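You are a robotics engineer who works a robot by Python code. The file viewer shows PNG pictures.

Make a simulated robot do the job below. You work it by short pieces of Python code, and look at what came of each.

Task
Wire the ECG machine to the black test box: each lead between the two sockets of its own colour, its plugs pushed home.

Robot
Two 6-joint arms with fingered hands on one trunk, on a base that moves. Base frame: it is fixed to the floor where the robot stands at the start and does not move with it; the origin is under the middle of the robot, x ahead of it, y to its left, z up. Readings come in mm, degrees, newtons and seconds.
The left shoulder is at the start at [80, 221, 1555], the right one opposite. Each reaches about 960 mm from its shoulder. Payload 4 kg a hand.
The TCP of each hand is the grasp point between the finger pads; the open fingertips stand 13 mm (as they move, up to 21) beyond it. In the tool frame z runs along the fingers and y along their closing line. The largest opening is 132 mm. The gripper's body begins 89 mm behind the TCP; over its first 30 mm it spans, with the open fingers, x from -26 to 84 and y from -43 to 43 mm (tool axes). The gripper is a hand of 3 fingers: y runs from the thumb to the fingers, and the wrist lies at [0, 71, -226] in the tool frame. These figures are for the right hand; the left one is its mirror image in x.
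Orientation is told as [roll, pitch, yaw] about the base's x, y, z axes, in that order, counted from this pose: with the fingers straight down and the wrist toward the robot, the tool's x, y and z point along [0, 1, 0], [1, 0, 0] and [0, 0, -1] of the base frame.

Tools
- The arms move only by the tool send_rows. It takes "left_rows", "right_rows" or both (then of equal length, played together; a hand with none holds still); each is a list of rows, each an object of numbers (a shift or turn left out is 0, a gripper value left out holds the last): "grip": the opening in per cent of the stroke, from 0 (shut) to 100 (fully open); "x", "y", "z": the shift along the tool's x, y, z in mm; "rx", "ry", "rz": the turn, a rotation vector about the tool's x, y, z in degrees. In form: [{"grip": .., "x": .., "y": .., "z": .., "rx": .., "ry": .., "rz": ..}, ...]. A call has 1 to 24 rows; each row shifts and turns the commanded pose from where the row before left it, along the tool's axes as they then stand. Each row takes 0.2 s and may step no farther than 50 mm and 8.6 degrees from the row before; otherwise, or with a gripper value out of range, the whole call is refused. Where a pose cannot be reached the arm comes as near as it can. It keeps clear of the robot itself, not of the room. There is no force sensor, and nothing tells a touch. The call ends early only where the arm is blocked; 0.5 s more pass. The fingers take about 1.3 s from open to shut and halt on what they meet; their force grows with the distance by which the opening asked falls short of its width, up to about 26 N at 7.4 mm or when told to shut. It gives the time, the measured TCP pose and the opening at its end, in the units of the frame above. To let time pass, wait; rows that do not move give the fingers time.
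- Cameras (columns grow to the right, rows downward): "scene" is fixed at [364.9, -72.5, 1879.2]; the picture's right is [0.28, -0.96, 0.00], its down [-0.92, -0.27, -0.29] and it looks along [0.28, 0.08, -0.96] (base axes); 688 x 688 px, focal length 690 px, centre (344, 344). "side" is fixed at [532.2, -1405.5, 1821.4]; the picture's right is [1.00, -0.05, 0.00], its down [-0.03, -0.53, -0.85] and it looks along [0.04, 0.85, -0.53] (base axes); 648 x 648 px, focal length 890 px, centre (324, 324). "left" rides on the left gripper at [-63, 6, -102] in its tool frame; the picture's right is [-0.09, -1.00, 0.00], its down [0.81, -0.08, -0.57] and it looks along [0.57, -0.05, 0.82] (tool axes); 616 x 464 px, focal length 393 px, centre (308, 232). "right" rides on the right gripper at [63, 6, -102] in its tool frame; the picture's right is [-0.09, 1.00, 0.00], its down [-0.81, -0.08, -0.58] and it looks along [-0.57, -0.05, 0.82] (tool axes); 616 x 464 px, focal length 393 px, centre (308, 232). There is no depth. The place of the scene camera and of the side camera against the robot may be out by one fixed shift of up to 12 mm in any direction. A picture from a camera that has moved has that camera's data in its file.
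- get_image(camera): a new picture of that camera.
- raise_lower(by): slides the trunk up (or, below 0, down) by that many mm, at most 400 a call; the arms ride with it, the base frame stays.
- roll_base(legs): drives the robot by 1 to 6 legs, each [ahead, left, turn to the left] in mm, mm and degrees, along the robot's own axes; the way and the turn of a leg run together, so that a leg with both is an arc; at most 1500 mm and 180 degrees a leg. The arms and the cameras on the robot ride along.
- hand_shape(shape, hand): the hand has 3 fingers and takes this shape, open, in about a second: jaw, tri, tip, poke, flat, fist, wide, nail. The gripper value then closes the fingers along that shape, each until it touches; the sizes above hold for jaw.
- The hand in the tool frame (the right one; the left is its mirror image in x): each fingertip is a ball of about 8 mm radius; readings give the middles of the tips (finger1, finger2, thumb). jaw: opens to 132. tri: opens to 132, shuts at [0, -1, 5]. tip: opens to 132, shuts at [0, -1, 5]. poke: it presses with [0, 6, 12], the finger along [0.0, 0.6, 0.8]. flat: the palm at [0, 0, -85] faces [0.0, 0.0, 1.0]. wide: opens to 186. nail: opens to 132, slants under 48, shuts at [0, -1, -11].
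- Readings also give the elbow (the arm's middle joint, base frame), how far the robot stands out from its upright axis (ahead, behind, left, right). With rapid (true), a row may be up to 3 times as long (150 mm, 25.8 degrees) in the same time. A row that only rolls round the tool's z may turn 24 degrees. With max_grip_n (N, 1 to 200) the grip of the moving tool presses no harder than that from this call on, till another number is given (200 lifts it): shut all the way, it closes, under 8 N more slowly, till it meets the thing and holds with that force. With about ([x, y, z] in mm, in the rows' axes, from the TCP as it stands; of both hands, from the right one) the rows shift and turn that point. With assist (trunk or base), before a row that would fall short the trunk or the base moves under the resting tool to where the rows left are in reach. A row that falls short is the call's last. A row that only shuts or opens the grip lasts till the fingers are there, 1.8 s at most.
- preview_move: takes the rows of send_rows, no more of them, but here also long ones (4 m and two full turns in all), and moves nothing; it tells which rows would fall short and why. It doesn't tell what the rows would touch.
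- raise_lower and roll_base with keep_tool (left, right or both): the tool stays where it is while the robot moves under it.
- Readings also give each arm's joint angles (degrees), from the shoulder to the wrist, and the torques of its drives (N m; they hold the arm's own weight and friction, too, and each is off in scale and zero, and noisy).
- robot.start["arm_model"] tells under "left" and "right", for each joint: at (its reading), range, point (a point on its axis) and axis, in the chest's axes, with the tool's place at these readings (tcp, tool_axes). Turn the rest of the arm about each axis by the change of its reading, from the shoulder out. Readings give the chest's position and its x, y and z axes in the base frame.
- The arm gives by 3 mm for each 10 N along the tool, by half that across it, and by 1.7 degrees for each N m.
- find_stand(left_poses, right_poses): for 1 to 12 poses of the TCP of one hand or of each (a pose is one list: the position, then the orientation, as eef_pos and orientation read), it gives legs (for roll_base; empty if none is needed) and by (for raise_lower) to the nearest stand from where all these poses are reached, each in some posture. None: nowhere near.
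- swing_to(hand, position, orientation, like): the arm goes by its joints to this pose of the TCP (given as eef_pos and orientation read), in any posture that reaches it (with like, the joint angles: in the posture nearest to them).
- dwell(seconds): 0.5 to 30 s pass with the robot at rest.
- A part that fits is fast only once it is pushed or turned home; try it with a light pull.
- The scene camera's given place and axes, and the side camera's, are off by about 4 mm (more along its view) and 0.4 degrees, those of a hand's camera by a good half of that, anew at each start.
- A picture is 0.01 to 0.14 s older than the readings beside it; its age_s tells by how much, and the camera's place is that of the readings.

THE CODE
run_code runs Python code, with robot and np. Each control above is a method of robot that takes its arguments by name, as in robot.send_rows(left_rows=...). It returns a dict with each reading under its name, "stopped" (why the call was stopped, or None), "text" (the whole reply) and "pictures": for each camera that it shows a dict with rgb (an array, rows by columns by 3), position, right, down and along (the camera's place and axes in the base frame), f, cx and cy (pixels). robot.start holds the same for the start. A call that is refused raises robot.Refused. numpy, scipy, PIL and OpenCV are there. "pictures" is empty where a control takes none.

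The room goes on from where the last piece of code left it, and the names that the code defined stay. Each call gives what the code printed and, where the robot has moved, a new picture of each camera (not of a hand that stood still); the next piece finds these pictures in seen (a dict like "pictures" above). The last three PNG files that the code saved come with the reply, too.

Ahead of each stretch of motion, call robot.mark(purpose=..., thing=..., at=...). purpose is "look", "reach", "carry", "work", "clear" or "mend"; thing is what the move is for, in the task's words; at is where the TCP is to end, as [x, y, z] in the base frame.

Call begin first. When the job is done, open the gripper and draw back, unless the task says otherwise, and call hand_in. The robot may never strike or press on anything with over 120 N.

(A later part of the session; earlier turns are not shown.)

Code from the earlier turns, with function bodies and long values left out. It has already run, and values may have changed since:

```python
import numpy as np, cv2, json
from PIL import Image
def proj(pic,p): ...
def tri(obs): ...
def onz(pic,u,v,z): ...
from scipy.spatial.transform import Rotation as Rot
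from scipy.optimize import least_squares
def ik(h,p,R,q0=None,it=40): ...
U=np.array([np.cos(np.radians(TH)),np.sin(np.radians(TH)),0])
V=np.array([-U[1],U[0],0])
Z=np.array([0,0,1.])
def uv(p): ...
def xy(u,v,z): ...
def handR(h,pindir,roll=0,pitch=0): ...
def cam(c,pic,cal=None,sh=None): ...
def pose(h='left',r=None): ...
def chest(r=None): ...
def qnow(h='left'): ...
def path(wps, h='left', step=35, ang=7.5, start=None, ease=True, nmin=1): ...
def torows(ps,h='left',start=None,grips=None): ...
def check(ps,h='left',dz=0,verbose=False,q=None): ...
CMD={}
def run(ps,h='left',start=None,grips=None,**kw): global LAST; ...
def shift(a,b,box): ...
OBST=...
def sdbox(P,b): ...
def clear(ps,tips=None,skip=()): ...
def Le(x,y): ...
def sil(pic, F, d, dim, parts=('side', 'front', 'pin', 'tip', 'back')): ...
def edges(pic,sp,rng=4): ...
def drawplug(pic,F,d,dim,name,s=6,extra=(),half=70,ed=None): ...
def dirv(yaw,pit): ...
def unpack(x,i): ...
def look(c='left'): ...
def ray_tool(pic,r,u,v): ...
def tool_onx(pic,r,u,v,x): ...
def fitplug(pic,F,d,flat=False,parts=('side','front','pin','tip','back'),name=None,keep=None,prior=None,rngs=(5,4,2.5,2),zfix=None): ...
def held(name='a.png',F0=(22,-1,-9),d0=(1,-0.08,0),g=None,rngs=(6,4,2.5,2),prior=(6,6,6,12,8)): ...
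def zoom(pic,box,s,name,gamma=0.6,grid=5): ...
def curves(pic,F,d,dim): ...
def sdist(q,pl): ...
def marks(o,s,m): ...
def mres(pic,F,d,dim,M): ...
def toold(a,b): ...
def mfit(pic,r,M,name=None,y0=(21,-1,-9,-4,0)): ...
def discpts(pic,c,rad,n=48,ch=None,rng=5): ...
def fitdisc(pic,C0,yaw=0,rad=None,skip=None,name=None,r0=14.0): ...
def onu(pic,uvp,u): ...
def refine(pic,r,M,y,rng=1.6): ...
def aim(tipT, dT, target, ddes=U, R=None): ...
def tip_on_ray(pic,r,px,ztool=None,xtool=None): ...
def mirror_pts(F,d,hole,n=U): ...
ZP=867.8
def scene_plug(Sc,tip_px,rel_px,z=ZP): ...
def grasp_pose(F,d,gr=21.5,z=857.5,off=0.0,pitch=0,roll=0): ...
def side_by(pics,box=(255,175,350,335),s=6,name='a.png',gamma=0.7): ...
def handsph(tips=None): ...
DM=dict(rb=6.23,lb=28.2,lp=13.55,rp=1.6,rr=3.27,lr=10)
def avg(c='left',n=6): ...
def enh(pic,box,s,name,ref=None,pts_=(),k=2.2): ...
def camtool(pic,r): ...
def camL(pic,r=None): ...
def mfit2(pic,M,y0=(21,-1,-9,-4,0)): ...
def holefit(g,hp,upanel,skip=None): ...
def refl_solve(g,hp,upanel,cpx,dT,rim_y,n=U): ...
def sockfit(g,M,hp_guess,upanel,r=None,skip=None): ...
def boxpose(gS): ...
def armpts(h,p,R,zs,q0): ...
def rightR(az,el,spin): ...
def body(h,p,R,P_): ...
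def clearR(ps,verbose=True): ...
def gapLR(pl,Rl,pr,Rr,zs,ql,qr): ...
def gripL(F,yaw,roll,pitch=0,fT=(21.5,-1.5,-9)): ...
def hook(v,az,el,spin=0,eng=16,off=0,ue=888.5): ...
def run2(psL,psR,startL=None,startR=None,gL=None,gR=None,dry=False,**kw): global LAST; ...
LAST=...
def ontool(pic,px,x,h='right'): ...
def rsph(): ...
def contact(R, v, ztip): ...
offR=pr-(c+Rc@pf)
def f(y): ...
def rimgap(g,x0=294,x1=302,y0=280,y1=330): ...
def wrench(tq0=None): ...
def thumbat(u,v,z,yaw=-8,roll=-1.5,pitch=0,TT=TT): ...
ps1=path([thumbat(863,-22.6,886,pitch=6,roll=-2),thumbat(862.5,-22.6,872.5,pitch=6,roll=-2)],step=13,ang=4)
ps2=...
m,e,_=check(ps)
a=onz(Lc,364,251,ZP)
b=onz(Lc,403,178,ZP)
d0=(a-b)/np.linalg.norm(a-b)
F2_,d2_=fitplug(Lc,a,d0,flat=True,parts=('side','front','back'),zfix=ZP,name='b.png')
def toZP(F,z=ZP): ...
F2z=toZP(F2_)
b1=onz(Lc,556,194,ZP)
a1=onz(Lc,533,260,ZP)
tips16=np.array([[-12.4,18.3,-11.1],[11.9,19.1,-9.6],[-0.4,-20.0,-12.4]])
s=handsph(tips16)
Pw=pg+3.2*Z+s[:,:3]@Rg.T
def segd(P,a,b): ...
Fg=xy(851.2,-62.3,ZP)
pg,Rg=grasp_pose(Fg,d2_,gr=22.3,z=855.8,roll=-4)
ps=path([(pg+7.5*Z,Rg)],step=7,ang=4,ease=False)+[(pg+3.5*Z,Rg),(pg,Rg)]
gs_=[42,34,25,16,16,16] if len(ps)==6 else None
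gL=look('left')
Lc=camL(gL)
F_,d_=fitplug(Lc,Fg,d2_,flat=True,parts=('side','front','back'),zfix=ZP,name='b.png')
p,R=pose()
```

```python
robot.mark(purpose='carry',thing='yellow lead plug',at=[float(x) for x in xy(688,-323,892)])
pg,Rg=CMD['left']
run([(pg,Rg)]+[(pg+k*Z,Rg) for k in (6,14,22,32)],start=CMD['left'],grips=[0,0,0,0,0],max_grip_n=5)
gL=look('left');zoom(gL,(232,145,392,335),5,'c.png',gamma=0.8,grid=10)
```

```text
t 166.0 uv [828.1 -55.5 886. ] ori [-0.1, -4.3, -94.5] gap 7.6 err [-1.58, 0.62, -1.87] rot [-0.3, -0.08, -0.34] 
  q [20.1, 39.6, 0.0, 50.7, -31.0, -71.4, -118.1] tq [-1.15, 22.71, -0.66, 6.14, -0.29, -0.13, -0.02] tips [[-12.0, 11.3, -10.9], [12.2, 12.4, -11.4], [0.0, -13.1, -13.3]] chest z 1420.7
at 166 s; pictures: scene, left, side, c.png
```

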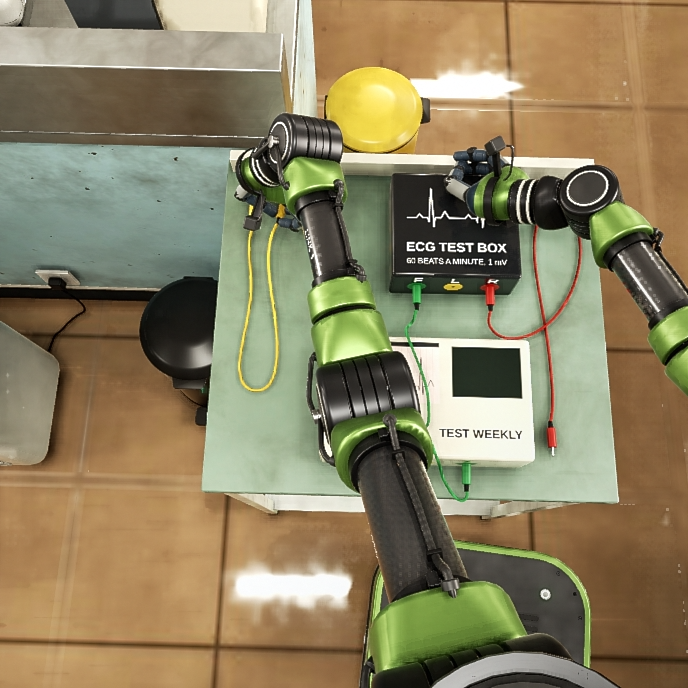

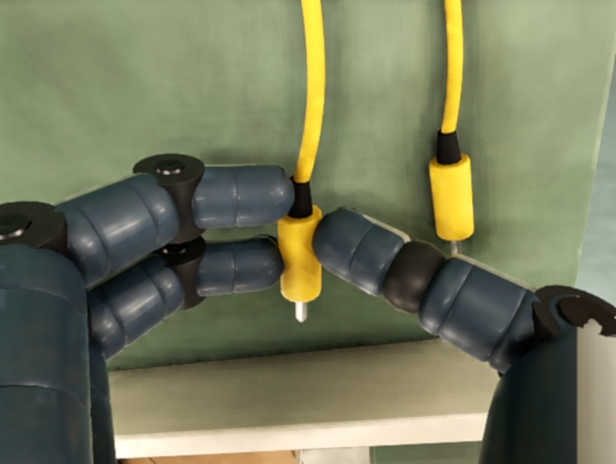

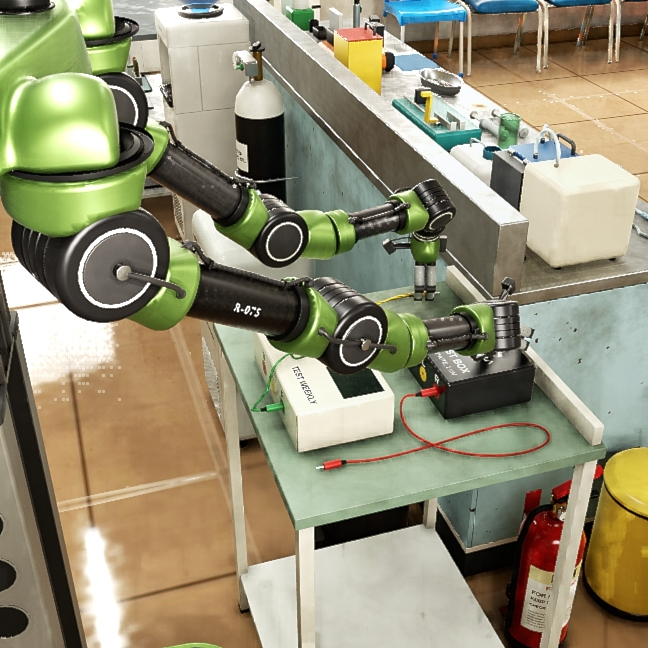

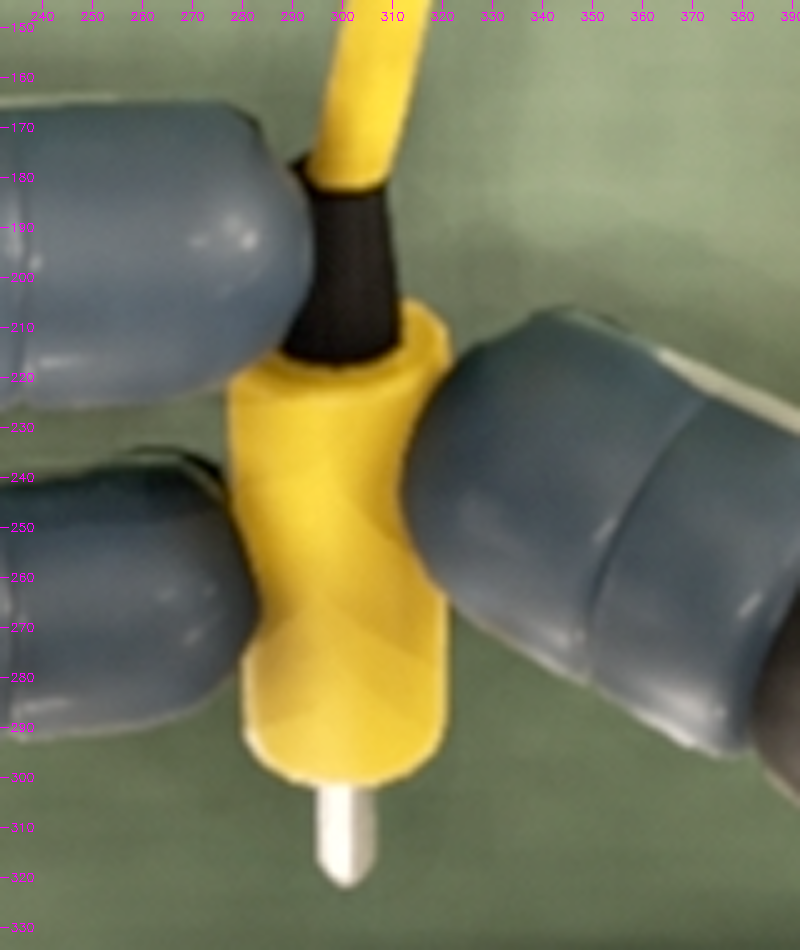

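```python
M=marks((232,145),5,{'L':[(229,400),(233,480),(243,690)],'R':[(451,345),(449,620),(446,700)],'front':[(255,750),(300,780),(345,787),(395,779),(435,745)],'back':[(425,305)],'rel':[(335,367)],'pL':[(317,810),(317,845)],'pR':[(375,810),(375,845)],'tip':[(346,887)]})
yF,cpx=mfit2(gL,M)
OBST['box']=(716.5,888.5,-415,-226,860,941)
HY=xy(717.3,-321.5,900.7);nB=dirv(1.0,0)
dT=toold(yF[3],yF[4]);cT=yF[:3]+11.95*dT
pre,Rpre=aim(cT,dT,HY-10.5*nB,nB,handR('left',-4,-12.5,0));print(uv(pre),Rpre.round(2))
wps=[(xy(800,-105,930),handR('left',-15,-6,4)),(xy(745,-200,957),handR('left',-9,-11,9)),(xy(690,-292,956),handR('left',-5,-13,10)),(xy(672.5,-321,925),handR('left',-4,-13,5)),(pre,Rpre)]
ps=path(wps,step=36,ang=6);check(ps);clear(ps)
ql=qnow('left');qr=qnow('right');b,B=pose('right');c,Rc=chest()
for a,A in ps:
    g,ql,ml,e1,qr,mr,e2=gapLR(a,A,b-offR,B,c[2],ql,qr);print(uv(a),'gap %.0f mL %.0f'%(g,ml))
print(robot.preview_move(left_rows=torows(ps))['text'])
```

```text
front(tool) yaw pitchdown [23.2 -2.2 -9.4 -5.5 -2. ] rms 0.48 | pin centre uv [862.6 -63.2 895.4] px [301.  316.7] dir yaw -13.4 up 1.5
[ 671.3 -324.1  892.3] [[ 1.   0.2  0. ]
 [ 0.2 -1.  -0.2]
 [-0.   0.2 -1. ]]
check: rows 12 margin 5.3 max joint step 11.1 err 0.0 end q [  -5.    13.9   92.9  -28.9 -108.3  -92.9]
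clear {'ecg': (22.5, 11, [-12.0, 48.0, -47.0]), 'box': (19.0, 7, [0.0, -13.0, -13.0]), 'rail': (77.5, 0, [0.0, -54.0, -47.0]), 'table': (33.5, 11, [0.0, -13.0, -13.0])}
[822.2 -66.  898.2] gap 161 mL 41
[809.1 -89.  920. ] gap 139 mL 34
[ 793.9 -115.7  934.9] gap 119 mL 28
[ 777.7 -143.8  946.1] gap 103 mL 23
[ 761.  -172.7  954.1] gap 92 mL 19
[ 743.8 -202.1  957. ] gap 87 mL 16
[ 726.2 -231.6  956.9] gap 70 mL 13
[ 708.6 -261.   956.6] gap 59 mL 10
[ 690.9 -290.4  956. ] gap 57 mL 7
[ 676.2 -314.6  938.7] gap 62 mL 5
[ 671.6 -323.3  909. ] gap 49 mL 6
[ 671.3 -324.1  892.3] gap 37 mL 7
every row is in reach
left fingertips at the last pose, as now bent (base frame): [[723.0, -155.0, 907.0], [747.0, -152.0, 907.0], [731.0, -130.0, 904.0]]
at 169 s; pictures: scene, side
```

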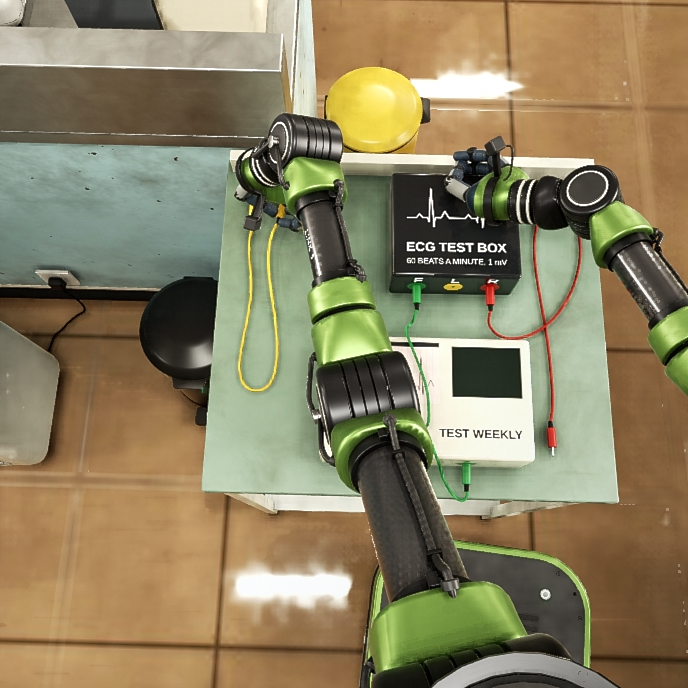

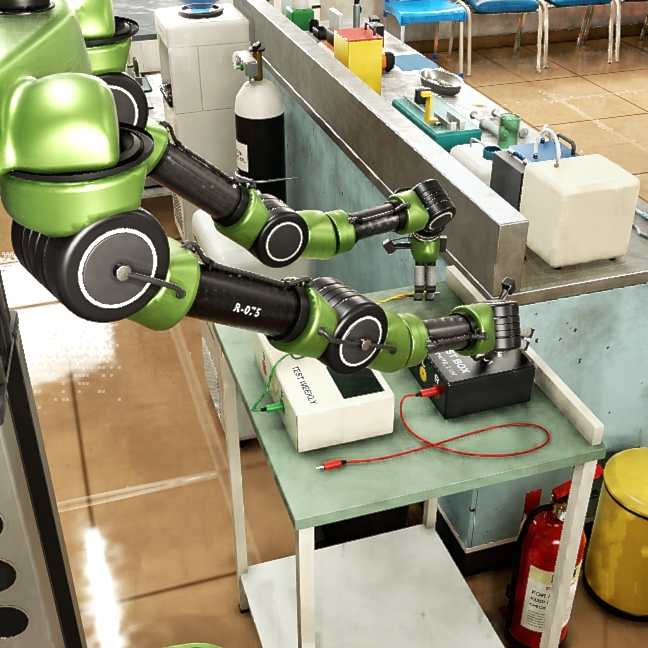

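```python
wps=[(xy(800,-105,930),handR('left',-15,-6,4)),(xy(742,-200,957),handR('left',-9,-11,9)),(xy(683,-296,957),handR('left',-5,-13,10)),(xy(670,-321,932),handR('left',-4,-13,6))]
ps=path(wps+[(pre,Rpre)],step=33,ang=6);check(ps)
for a,A in ps[-5:]: print(uv(a),'pin',uv(a+A@cT))
robot.mark(purpose='carry',thing='yellow lead plug to the test box',at=[float(x) for x in pre])
run(ps,grips=[0]*len(ps),max_grip_n=14)
gL=look('left');zoom(gL,(245,165,365,385),5,'c.png',gamma=0.8,grid=10)
```

```text
check: rows 13 margin 4.8 max joint step 10.5 err 0.0 end q [  -5.    13.9   92.9  -28.9 -108.3  -92.9]
[ 698.4 -269.7  957. ] pin [ 731.8 -266.7  971.5]
[ 682.4 -297.1  956.9] pin [ 715.7 -293.2  971.4]
[ 670.8 -318.7  938.2] pin [ 704.9 -314.9  950.9]
[ 670.3 -323.6  908.2] pin [ 705.5 -320.7  918. ]
[ 671.3 -324.1  892.3] pin [ 706.8 -321.7  900.7]
t 173.3 uv [ 673.2 -325.   895.3] ori [-0.9, -12.6, -80.2] gap 0.1 err [1.93, -0.93, 2.97] rot [-0.03, -0.17, 0.13] 
  q [-5.1, 13.8, 0.0, 93.6, -28.9, -108.8, -93.4] tq [-1.35, 14.83, -0.86, 5.53, -0.22, -0.37, 0.07] tips [[-11.6, 3.2, -12.2], [11.6, 4.0, -11.6], [-0.6, -3.5, -14.1]] chest z 1421.4
at 174 s; pictures: scene, left, side, c.png
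```

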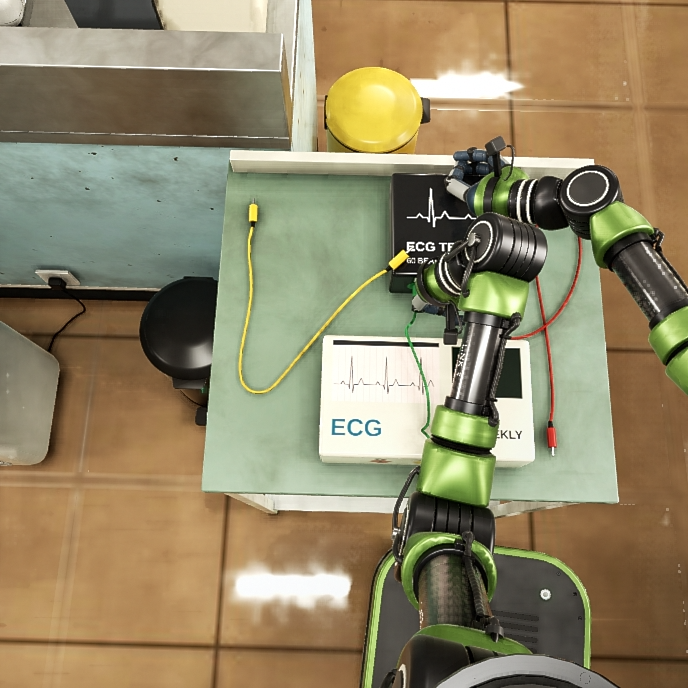

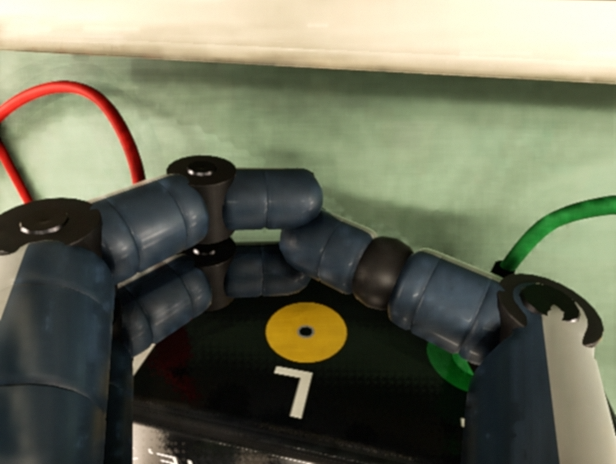

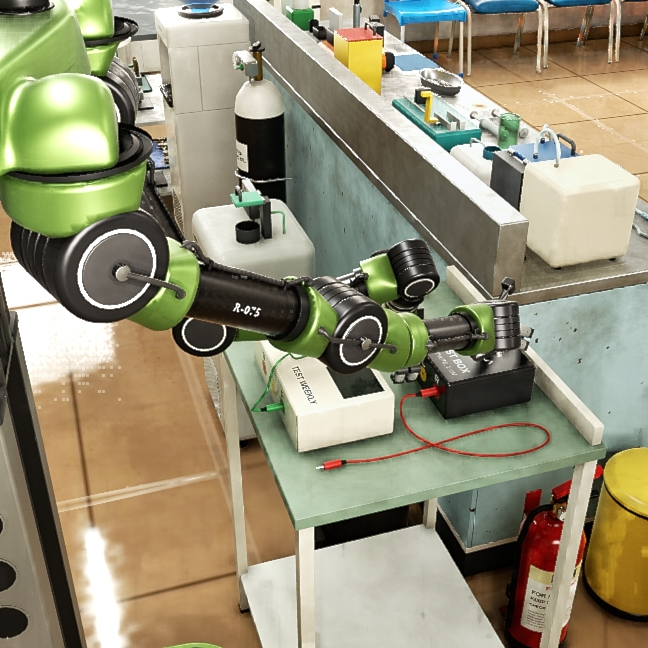

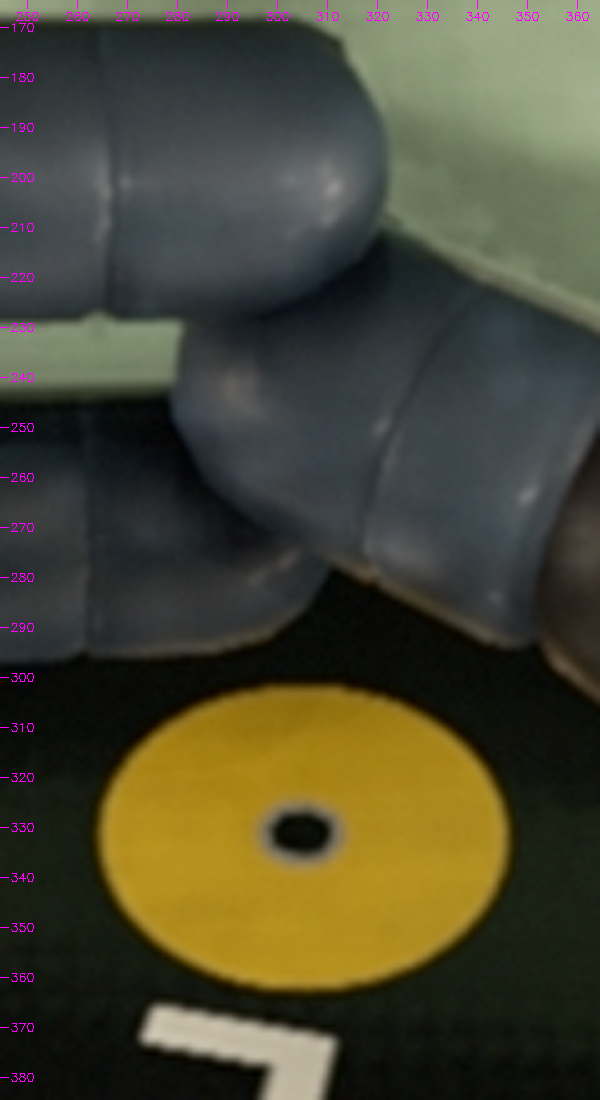

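```python
gs=avg('scene',6);gS=dict(gs);gS['rgb']=gs['rgb'].astype(np.uint8)
zoom(gS,(370,230,440,310),12,'a.png',gamma=0.7,grid=5)
g2=look('scene');print(shift(gS,g2,(375,240,412,280)))
gR=look('right');Image.fromarray(cv2.resize(gR['rgb'],None,fx=2,fy=2,interpolation=cv2.INTER_CUBIC)).save('b.png')
gD=look('side');zoom(gD,(360,290,480,410),8,'c.png',gamma=0.7,grid=10)
print(LAST['text'])
```

```text
([-0.0, 0.0], 1.0)
t: 173.3
left_eef_pos: [733.4, -144.8, 895.3]
left_orientation: [-0.9, -12.6, -80.2]
left_finger_gap: 0.1
left_shape: nail
left_fingertips: [[-11.6, 3.2, -12.2], [11.6, 4.0, -11.6], [-0.6, -3.5, -14.1]]
left_joint angles: [-5.1, 13.8, 0.0, 93.6, -28.9, -108.8, -93.4]
left_joint torques: [-1.35, 14.83, -0.86, 5.53, -0.22, -0.37, 0.07]
left_elbow: [401.2, -185.9, 1063.5]
right_eef_pos: [949.6, -92.5, 946.3]
right_orientation: [55.0, -3.8, -46.6]
right_finger_gap: 0.0
right_shape: jaw
right_fingertips: [[11.8, 0.7, 4.2], [-11.3, 1.8, 4.2], [-0.2, 2.0, 0.7]]
right_joint angles: [-26.6, 50.1, 0.0, 24.6, 65.2, -49.9, 24.8]
right_joint torques: [-1.23, 15.17, 0.53, 4.5, 0.78, -0.66, 0.21]
right_elbow: [593.4, -450.9, 1207.3]
left joints allow a turn about the tool's z of: [80.0, -10.0]
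trunk travel left (down, up): [-674.0, 166.0]
robot x, y, heading: [225.4, -425.5, 8.7]
stands out: [788.0, 290.0, 300.0, 316.0]
chest position: [232.2, -423.8, 1421.4]
chest axes: [[0.9886, 0.1505, -0.0033], [-0.1505, 0.9886, -0.0008], [0.0032, 0.0013, 1.0]]
at 179 s; pictures: a.png, b.png, c.png
```

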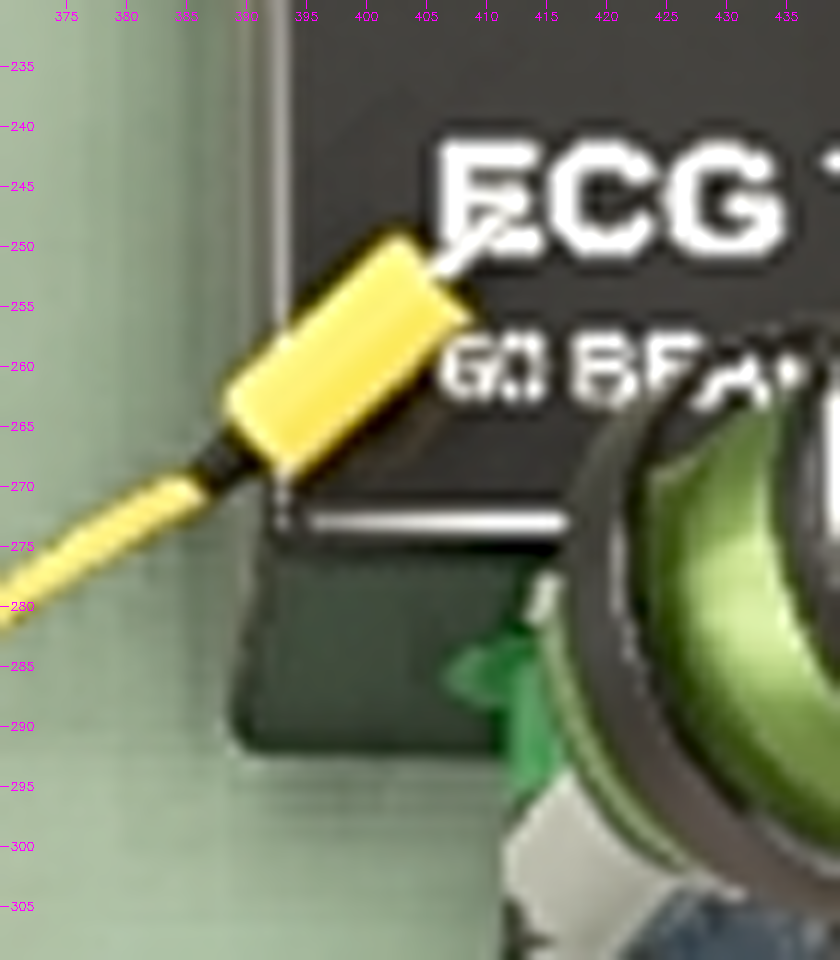

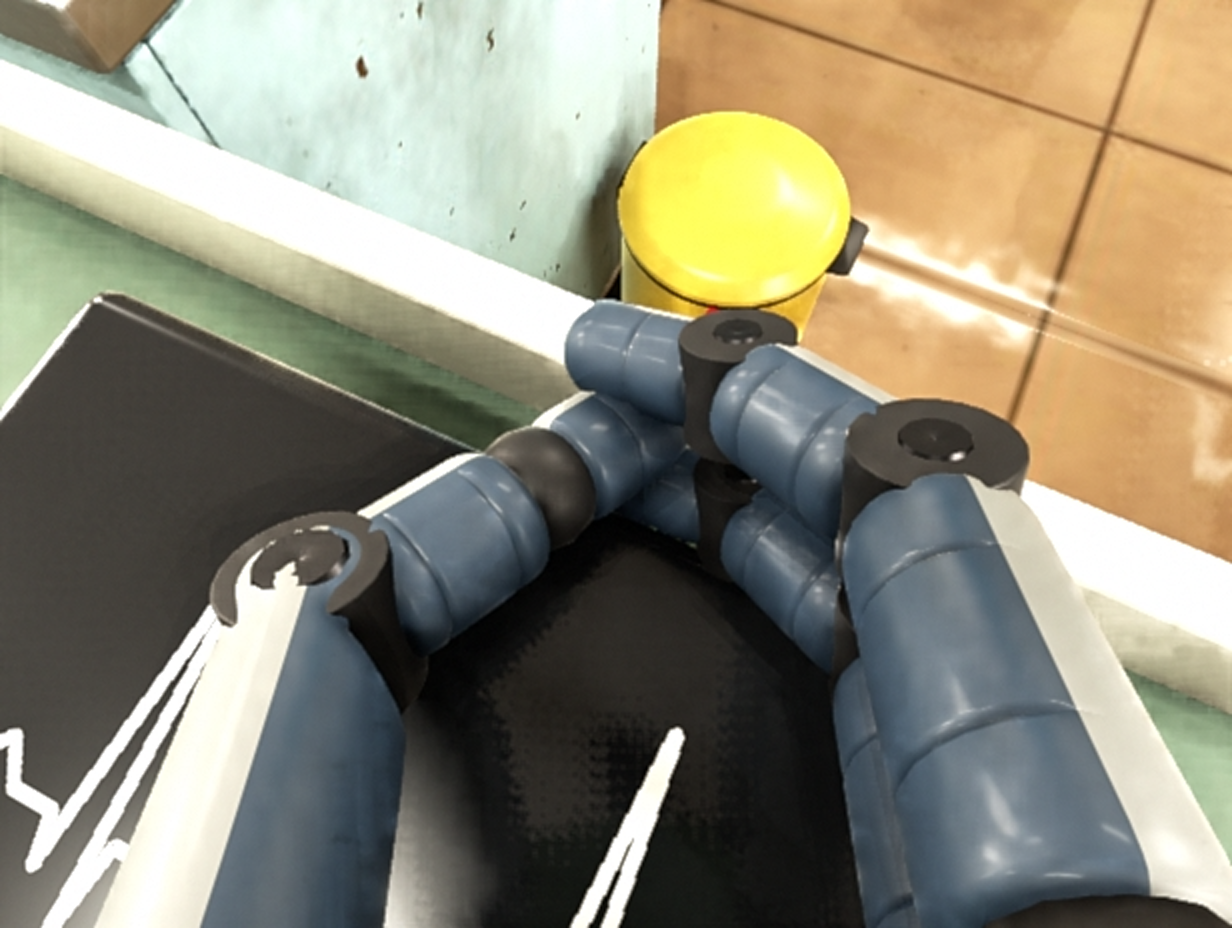

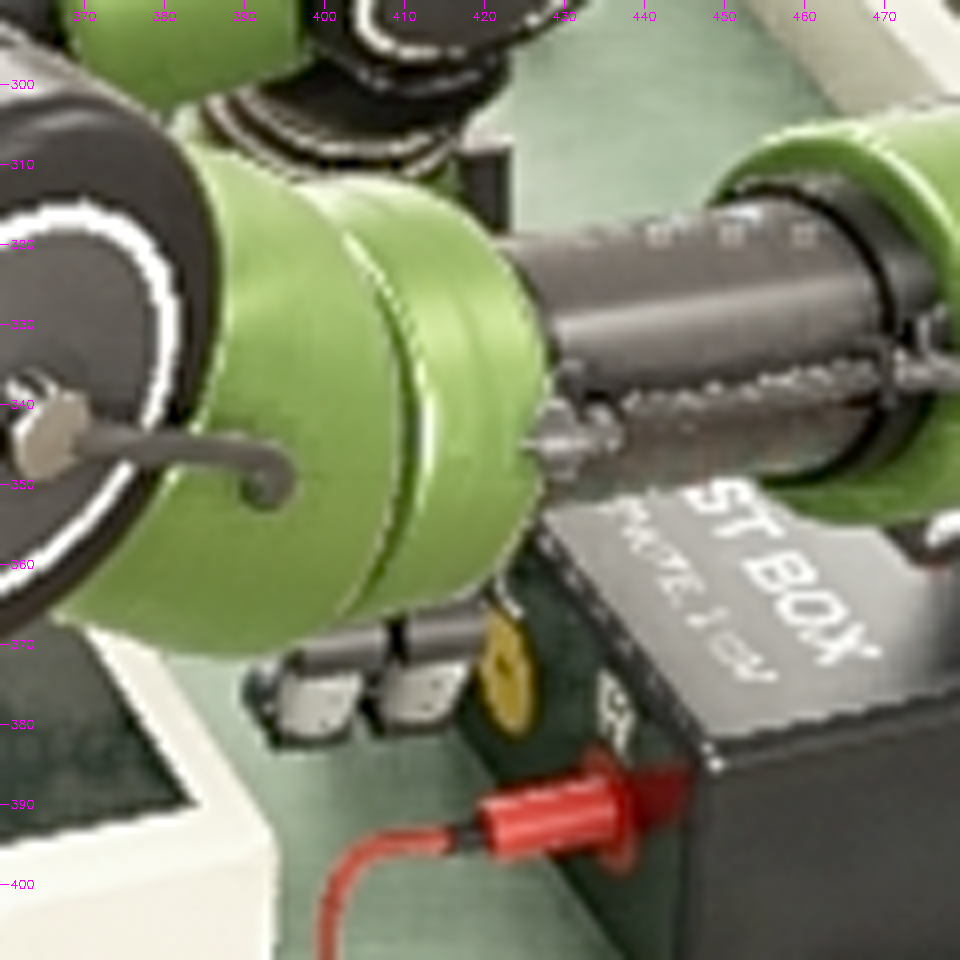

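```python
Sc=cam('scene',gS)
a=onz(Sc,405.2,252.5,947.2);b=onz(Sc,390.6,265.6,947.2);dd=(a-b)/np.linalg.norm(a-b);yw=np.degrees(np.arctan2(dd@V,dd@U));print(uv(a),uv(b),yw,np.linalg.norm(a-b))
print('box corner',uv(onz(Sc,391.3,275,940)),'left edge',uv(onz(Sc,391.5,240,940)))
for roll in (-8,-12):
  for pitch in (0,5):
    pg,Rg=gripL(a,yw-3,roll,pitch,(22,-1,-11.5))
    for dz in (0,20):
        q,e,m=ik('left',Rc.T@(pg+dz*Z-c),Rc.T@Rg,qnow('left'),80);print(roll,pitch,dz,uv(pg+dz*Z),q.round(),round(m,1))
pg,Rg=gripL(a,yw-3,-10,2,(22,-1,-11.5));hov=(pg+24*Z,Rg)
ps=path([(xy(674,-322,930),handR('left',-8,-13,7)),(xy(690,-290,958),handR('left',-22,-13,9)),hov],step=28,ang=7);check(ps);clear(ps,tips=tips16)
ql=qnow('left');qr=qnow('right');b_,B_=pose('right')
for a_,A_ in ps:
    g,ql,ml,e1,qr,mr,e2=gapLR(a_,A_,b_-offR,B_,c[2],ql,qr);print(uv(a_),'gap %.0f mL %.0f'%(g,ml))
```

```text
[ 748.  -246.5  947.2] [ 726.9 -225.6  947.2] -44.65412604772382 29.72001265230286
box corner [ 715.3 -227.3  940. ] left edge [ 770.5 -226.9  940. ]
-8 0 0 [ 731.3 -232.   936. ] [   6.   19.   93.  -21.  -87. -141.] 27.7
-8 0 20 [ 731.3 -232.   956. ] [   6.   19.   95.  -21.  -90. -142.] 24.8
-8 5 0 [ 731.9 -233.   934.1] [   7.   17.   96.  -17.  -85. -140.] 30.2
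-8 5 20 [ 731.9 -233.   954.1] [   7.   18.   98.  -17.  -88. -141.] 27.3
-12 0 0 [ 730.7 -232.5  936.2] [   7.   20.   91.  -18.  -90. -142.] 25.4
-12 0 20 [ 730.7 -232.5  956.2] [   7.   21.   93.  -18.  -93. -143.] 22.5
-12 5 0 [ 731.2 -233.6  934.3] [   8.   18.   93.  -15.  -87. -140.] 27.7
-12 5 20 [ 731.2 -233.6  954.3] [   8.   19.   96.  -15.  -90. -141.] 24.7
check: rows 9 margin 6.7 max joint step 8.0 err 0.0 end q [   7.1   19.9   95.5  -18.1  -90.8 -142.1]
clear {'ecg': (23.0, 0, [-12.0, 44.0, -30.0]), 'box': (18.0, 5, [-0.0, -20.0, -12.0]), 'rail': (156.8, 8, [-0.0, -59.0, -47.0]), 'table': (46.6, 0, [-0.0, -20.0, -12.0])}
[ 673.3 -324.6  908. ] gap 46 mL 6
[ 674.1 -321.6  931.6] gap 66 mL 8
[ 680.2 -308.6  948.7] gap 65 mL 10
[ 689.4 -291.   957.9] gap 66 mL 13
[ 697.8 -277.2  958.5] gap 68 mL 16
[ 706.6 -263.8  958.9] gap 71 mL 18
[ 716.  -250.9  959.2] gap 75 mL 21
[ 726.  -238.6  959.3] gap 80 mL 23
[ 731.2 -232.7  959.3] gap 83 mL 24
at 179 s; pictures: none, as the robot has not moved
```

```python
hov=(pg+28*Z,Rg)
ps=path([(xy(674,-322,932),handR('left',-8,-13,7)),(xy(690,-290,962),handR('left',-22,-13,9)),hov],step=28,ang=7);check(ps)
robot.mark(purpose='mend',thing='yellow lead plug that slipped onto the test box',at=[float(x) for x in hov[0]])
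run(ps,grips=[0,8]+[18]*(len(ps)-2),max_grip_n=5)
gL=look('left');Image.fromarray(cv2.resize(gL['rgb'],None,fx=2,fy=2,interpolation=cv2.INTER_CUBIC)).save('a.png')
```

```text
check: rows 9 margin 6.6 max joint step 8.0 err 0.0 end q [   7.1   20.1   95.9  -18.1  -91.4 -142.3]
t 181.7 uv [ 731.9 -232.1  962.7] ori [1.7, -9.8, -123.1] gap 24.1 err [0.72, 0.58, -0.6] rot [0.2, -0.31, 0.05] 
  q [6.9, 19.5, 0.0, 97.1, -18.3, -91.7, -142.5] tq [-0.91, 16.05, -0.62, 5.81, -0.17, 0.18, 0.04] tips [[-11.9, 20.2, -10.3], [11.8, 20.0, -11.0], [-0.3, -21.2, -12.1]] chest z 1421.4
at 182 s; pictures: scene, left, side, a.png
```

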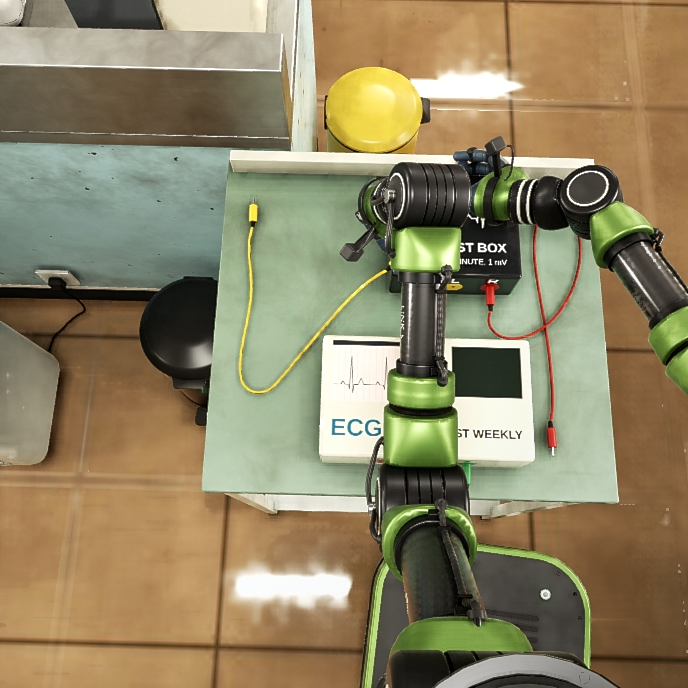

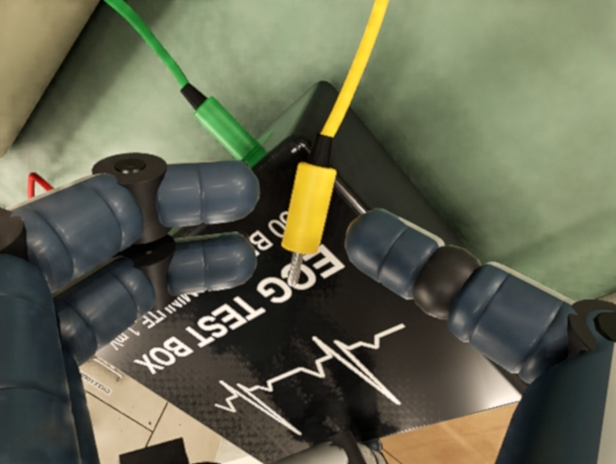

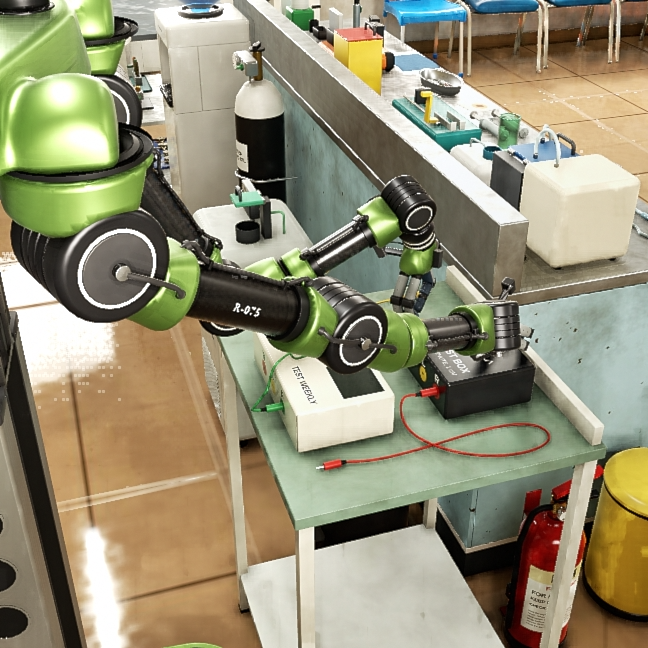

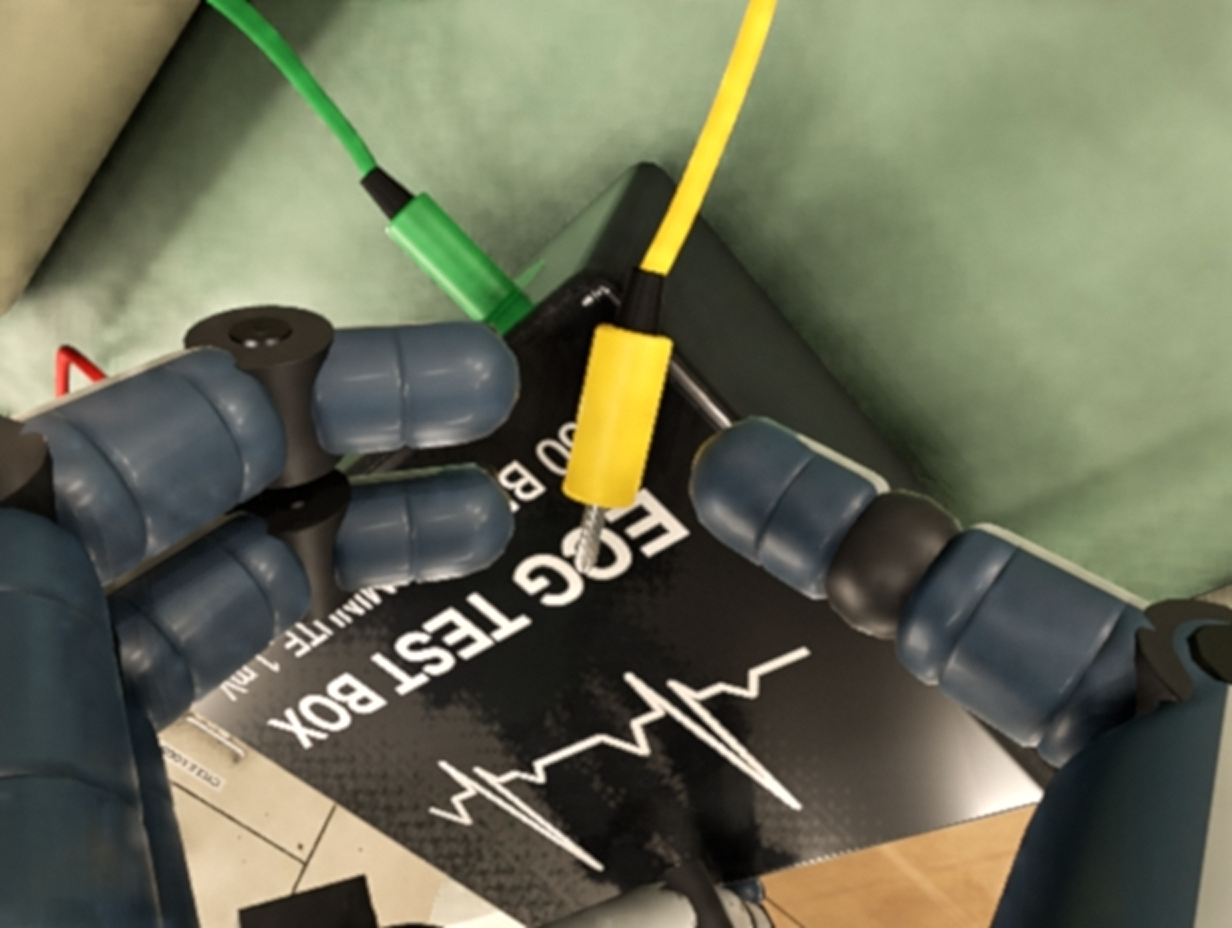

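```python
zoom(gL,(265,120,355,300),6,'a.png',gamma=0.8,grid=10)
Lc=camL(gL)
F_,d_=fitplug(Lc,onz(Lc,301.5,246,955),dirv(-50,18),flat=False,parts=('side','front','back'),name='b.png',prior=[10,10,10,15,15])
print('in scene: front',proj(Sc,F_),'rear',proj(Sc,F_-28.2*d_),'tip',proj(Sc,F_+13.5*d_))
print(tri([(Sc,405.2,252.5),(Lc,*proj(Lc,F_))])[1],uv(tri([(Sc,405.2,252.5),(Lc,*proj(Lc,F_))])[0]))
print(tri([(Sc,390.6,265.6),(Lc,*proj(Lc,F_-28.2*d_))])[1],uv(tri([(Sc,390.6,265.6),(Lc,*proj(Lc,F_-28.2*d_))])[0]))
print('corner',uv(onz(Lc,300,141,938)),'left edge',uv(onz(Lc,362,205,938)),uv(onz(Lc,525,392,938)))
```

```text
plug [ 742.4 -242.6  961.5  -52.3    7. ] rms 1.49
in scene: front [403.3 251.9] rear [387.5 263.5] tip [410.9 246.4]
[0.4 0.4] [ 744.2 -245.7  956.8]
[0.5 0.5] [ 728.3 -226.   945.2]
corner [ 720.4 -228.   938. ] left edge [ 752.3 -226.6  938. ] [ 878.8 -227.8  938. ]
at 182 s; pictures: a.png, b.png
```

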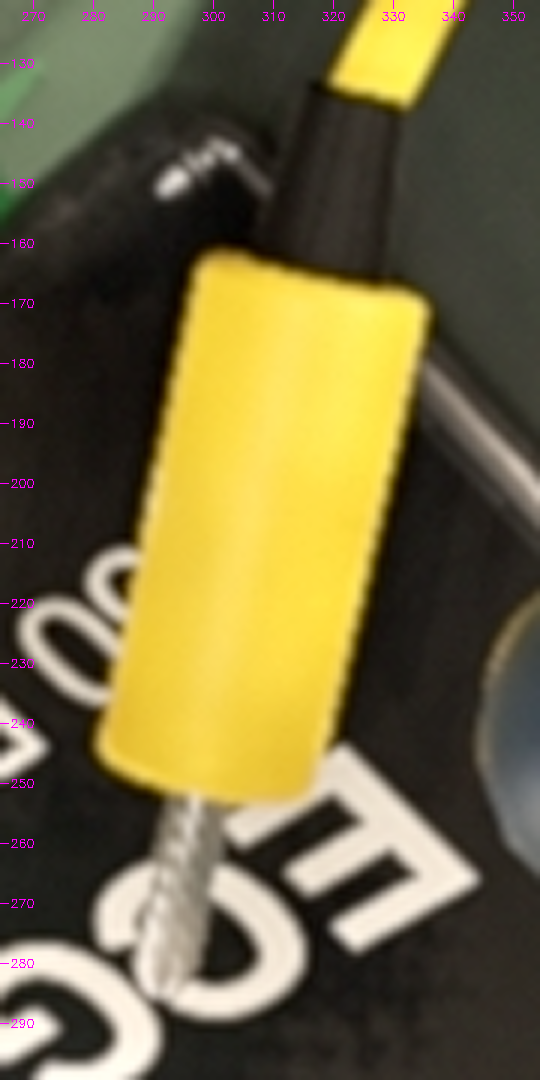

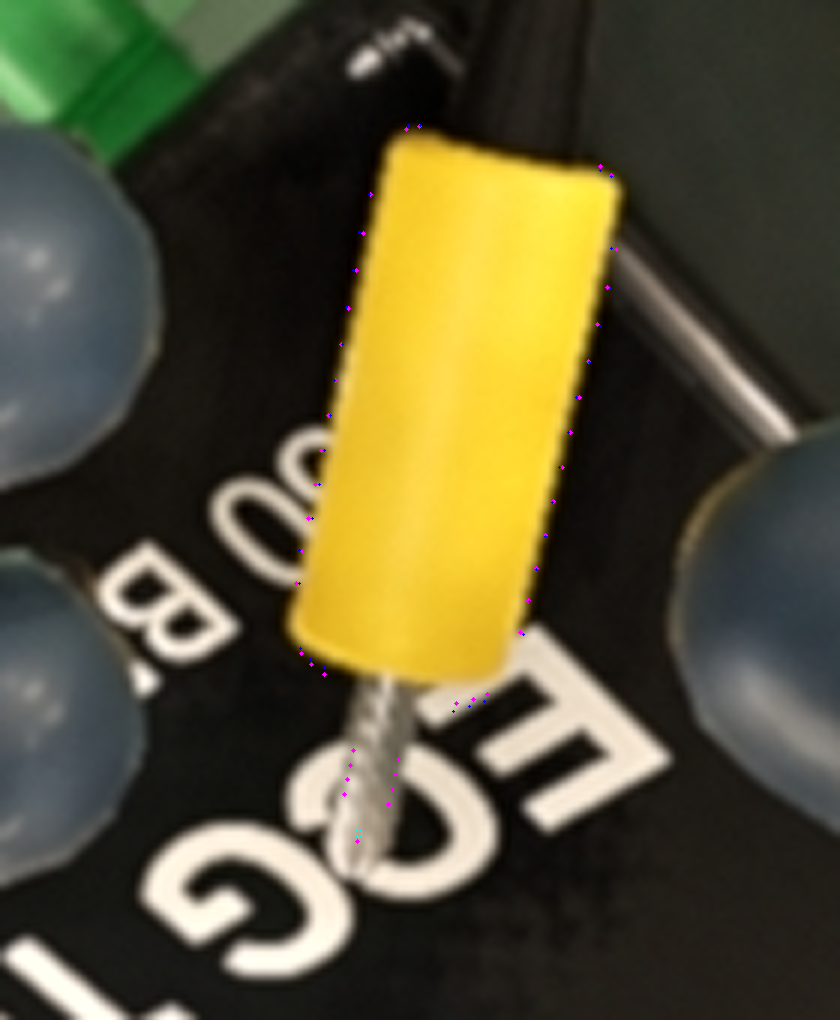

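```python
M=marks((265,120),6,{'L':[(190,290),(150,490),(105,700)],'R':[(428,330),(385,530),(333,740)],'front':[(120,772),(195,797),(270,803)],'rel':[(300,267)],'pL':[(160,830),(143,920)],'pR':[(221,840),(206,930)],'tip':[(163,1003)]})
def f(y):
    F,d=xy(*y[:3]),dirv(y[3],y[4])
    r=list(np.array(mres(Lc,F,d,DM,M))/0.5)
    sh=xy(y[5],y[6],0)
    r+=list((proj(Sc,F+sh)-[405.2,252.5])/0.5)+list((proj(Sc,F-28.2*d+sh)-[390.6,265.6])/0.5)+[y[5]/1.5,y[6]/1.5]
    r+=[(proj(Lc,F-28.2*d)[1]-164.3)/0.7]
    return np.array(r)
o=least_squares(f,[744,-245,958,-51,26,0,0],loss='soft_l1');print(o.x,np.sqrt(np.mean(o.fun**2)))
Fy,dy=xy(*o.x[:3]),dirv(o.x[3],o.x[4]);print('rear',uv(Fy-28.2*dy),'relief end',uv(Fy-38*dy))
cv=curves(Lc,Fy,dy,DM);im=cv2.resize(gL['rgb'][120:300,265:355],None,fx=6,fy=6,interpolation=cv2.INTER_CUBIC).copy()
for k,v in cv.items(): cv2.polylines(im,[np.round((v-[265,120]+0.5)*6).astype(np.int32)],False,(255,0,255),1)
Image.fromarray(im).save('a.png')
c,Rc=chest()
def gripD(F,d,roll,dyaw=-5,dp=0,fT=(22.5,-2,-11.5)):
    yw=np.degrees(np.arctan2(d@V,d@U));pt=np.degrees(np.arcsin(d[2]))+dp
    R=handR('left',yw,0,pt)@Rot.from_euler('x',roll,degrees=True).as_matrix()@Rot.from_euler('z',-dyaw,degrees=True).as_matrix()
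    return F-R@np.array(fT),R
OBST['box']=(716,888.5,-415,-226.5,860,941)
tips18=np.array(LAST['left_fingertips']);tipsC=np.array([[-12,11.3,-10.9],[12.2,12.4,-11.4],[0,-13.1,-13.3]])
for roll in (-4,-8,-12):
    pg,Rg=gripD(Fy,dy,roll);q,e,m=ik('left',Rc.T@(pg-c),Rc.T@Rg,qnow('left'),80);print(roll,uv(pg),q.round(),round(m,1),'plug dir in tool',np.round(Rg.T@dy,3).tolist())
    for T in (tips18,tipsC):
        Pw=np.array([uv(pg+Rg@t) for t in T]);print('  tips',np.round(Pw,1).tolist(),'to box',np.round(sdbox(Pw,OBST['box'])-8,1).tolist())
    clear([(pg,Rg)],tips=tips18)
```

```text
[ 743.6 -244.4  959.8  -51.4   24.2   -1.1   -1.1] 0.7850722480297684
rear [ 727.6 -224.3  948.3] relief end [ 722.  -217.3  944.3]
-4 [ 733.1 -232.5  940.1] [  15.    8.  104.    3.  -68. -148.] 24.2 plug dir in tool [0.996, -0.087, -0.0]
  tips [[708.0, -230.4, 945.1], [719.9, -248.2, 955.6], [748.4, -216.5, 950.4]] to box [1.0, 6.6, 5.8]
  tips [[715.4, -225.4, 945.4], [726.4, -244.3, 955.9], [741.5, -220.6, 951.9]] to box [-3.4, 6.9, 4.4]
clear {'ecg': (46.5, 0, [-12.0, 55.0, -47.0]), 'box': (1.0, 0, [-12.0, 20.0, -10.0]), 'rail': (153.8, 0, [-0.0, -60.0, -47.0]), 'table': (76.1, 0, [-12.0, 20.0, -10.0])}
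-8 [ 732.4 -232.9  940.2] [  16.   10.  102.    6.  -71. -150.] 22.5 plug dir in tool [0.996, -0.087, -0.0]
  tips [[707.7, -230.0, 946.4], [719.6, -247.6, 956.9], [748.7, -217.0, 949.1]] to box [1.8, 7.9, 4.5]
  tips [[715.2, -225.1, 946.1], [726.2, -243.9, 956.7], [741.7, -220.9, 951.0]] to box [-2.7, 7.7, 3.5]
clear {'ecg': (49.4, 0, [-12.0, 55.0, -47.0]), 'box': (1.8, 0, [-12.0, 20.0, -10.0]), 'rail': (149.5, 0, [-0.0, -60.0, -47.0]), 'table': (77.4, 0, [-12.0, 20.0, -10.0])}
-12 [ 731.8 -233.4  940.3] [  18.   12.  100.    9.  -74. -151.] 20.9 plug dir in tool [0.996, -0.087, -0.0]
  tips [[707.5, -229.5, 947.6], [719.4, -247.0, 958.2], [748.9, -217.6, 947.8]] to box [2.7, 9.2, 3.2]
  tips [[715.1, -224.9, 946.7], [726.1, -243.5, 957.6], [741.9, -221.2, 950.2]] to box [-2.0, 8.6, 2.6]
clear {'ecg': (52.5, 0, [-12.0, 55.0, -47.0]), 'box': (2.7, 0, [-12.0, 20.0, -10.0]), 'rail': (145.4, 0, [-0.0, -60.0, -47.0]), 'table': (78.6, 0, [-12.0, 20.0, -10.0])}
at 182 s; pictures: a.png
```

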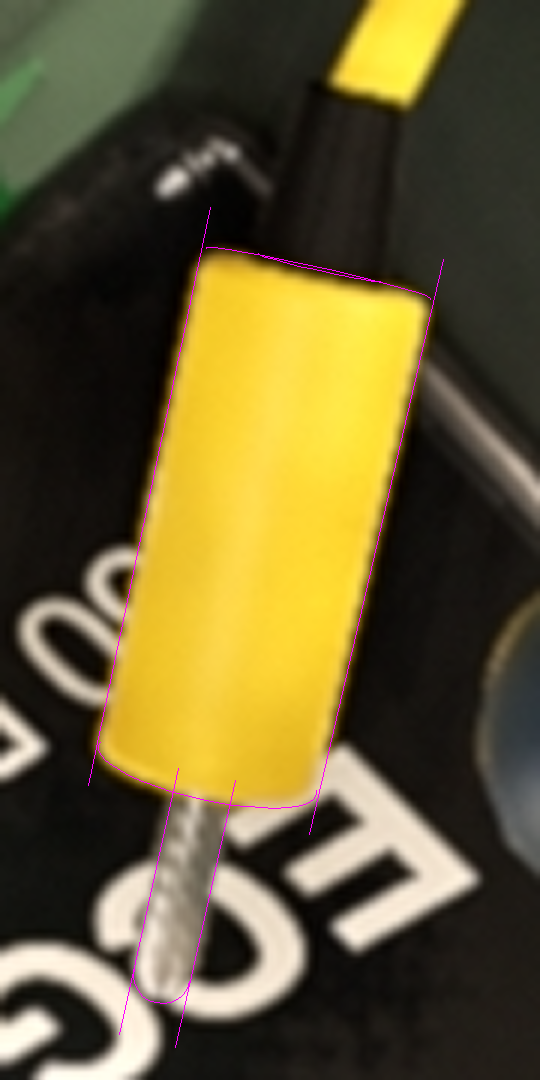

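```python
ry=(Fy-Lc['position']);ry/=np.linalg.norm(ry);Fy2=Fy+1.8*ry
pg,Rg=gripD(Fy2,dy,-14,dyaw=-4,dp=1,fT=(22.5,-1.5,-11.3));print(uv(pg))
ps=path([(pg-11*Rg[:,2],Rg),(pg,Rg)],step=7,ang=6.5);m,e,_=check(ps);clear(ps,tips=tips18)
s=handsph(tips18);cl=[]
for p_,R_ in ps:
    Pw=p_+s[:,:3]@R_.T;cl.append(min((segd(Pw,Fy2,Fy2-28*dy)-s[:,3]-6.2).min(),(segd(Pw,Fy2+13*dy,Fy2-38*dy)-s[:,3]-3).min()))
print(np.round(cl,1))
ql=qnow('left');qr=qnow('right');print(gapLR(pg,Rg,b_-offR,B_,c[2],ql,qr)[0])
assert min(cl)>3 and m>5
robot.mark(purpose='mend',thing='yellow lead plug that slipped onto the test box',at=[float(x) for x in pg])
run(ps)
gL=look('left');zoom(gL,(200,130,420,350),4,'a.png',gamma=0.8,grid=10)
```

```text
[ 732.4 -234.7  938.9]
check: rows 7 margin 20.9 max joint step 7.1 err 0.0 end q [  18.2   12.5   98.5   11.   -75.1 -150.8]
clear {'ecg': (53.6, 6, [-12.0, 55.0, -47.0]), 'box': (1.0, 6, [-0.0, -21.0, -12.0]), 'rail': (142.5, 6, [-0.0, -60.0, -47.0]), 'table': (76.4, 6, [-0.0, -21.0, -12.0])}
[12.7 12.5 11.6 10.3  8.   6.5  6.5]
90.54553652050298
t 184.7 uv [ 731.9 -234.3  939.9] ori [26.8, -10.9, -136.6] gap 24.0 err [-0.53, 0.34, 0.97] rot [-0.04, 0.2, 0.03] 
  q [18.3, 11.9, 0.0, 99.8, 11.3, -75.6, -150.7] tq [-2.14, 11.77, -0.61, 4.86, 0.55, -0.21, 0.11] tips [[-11.9, 20.2, -10.3], [11.8, 20.0, -11.0], [-0.1, -20.8, -12.7]] chest z 1421.5
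at 185 s; pictures: scene, left, side, a.png
```

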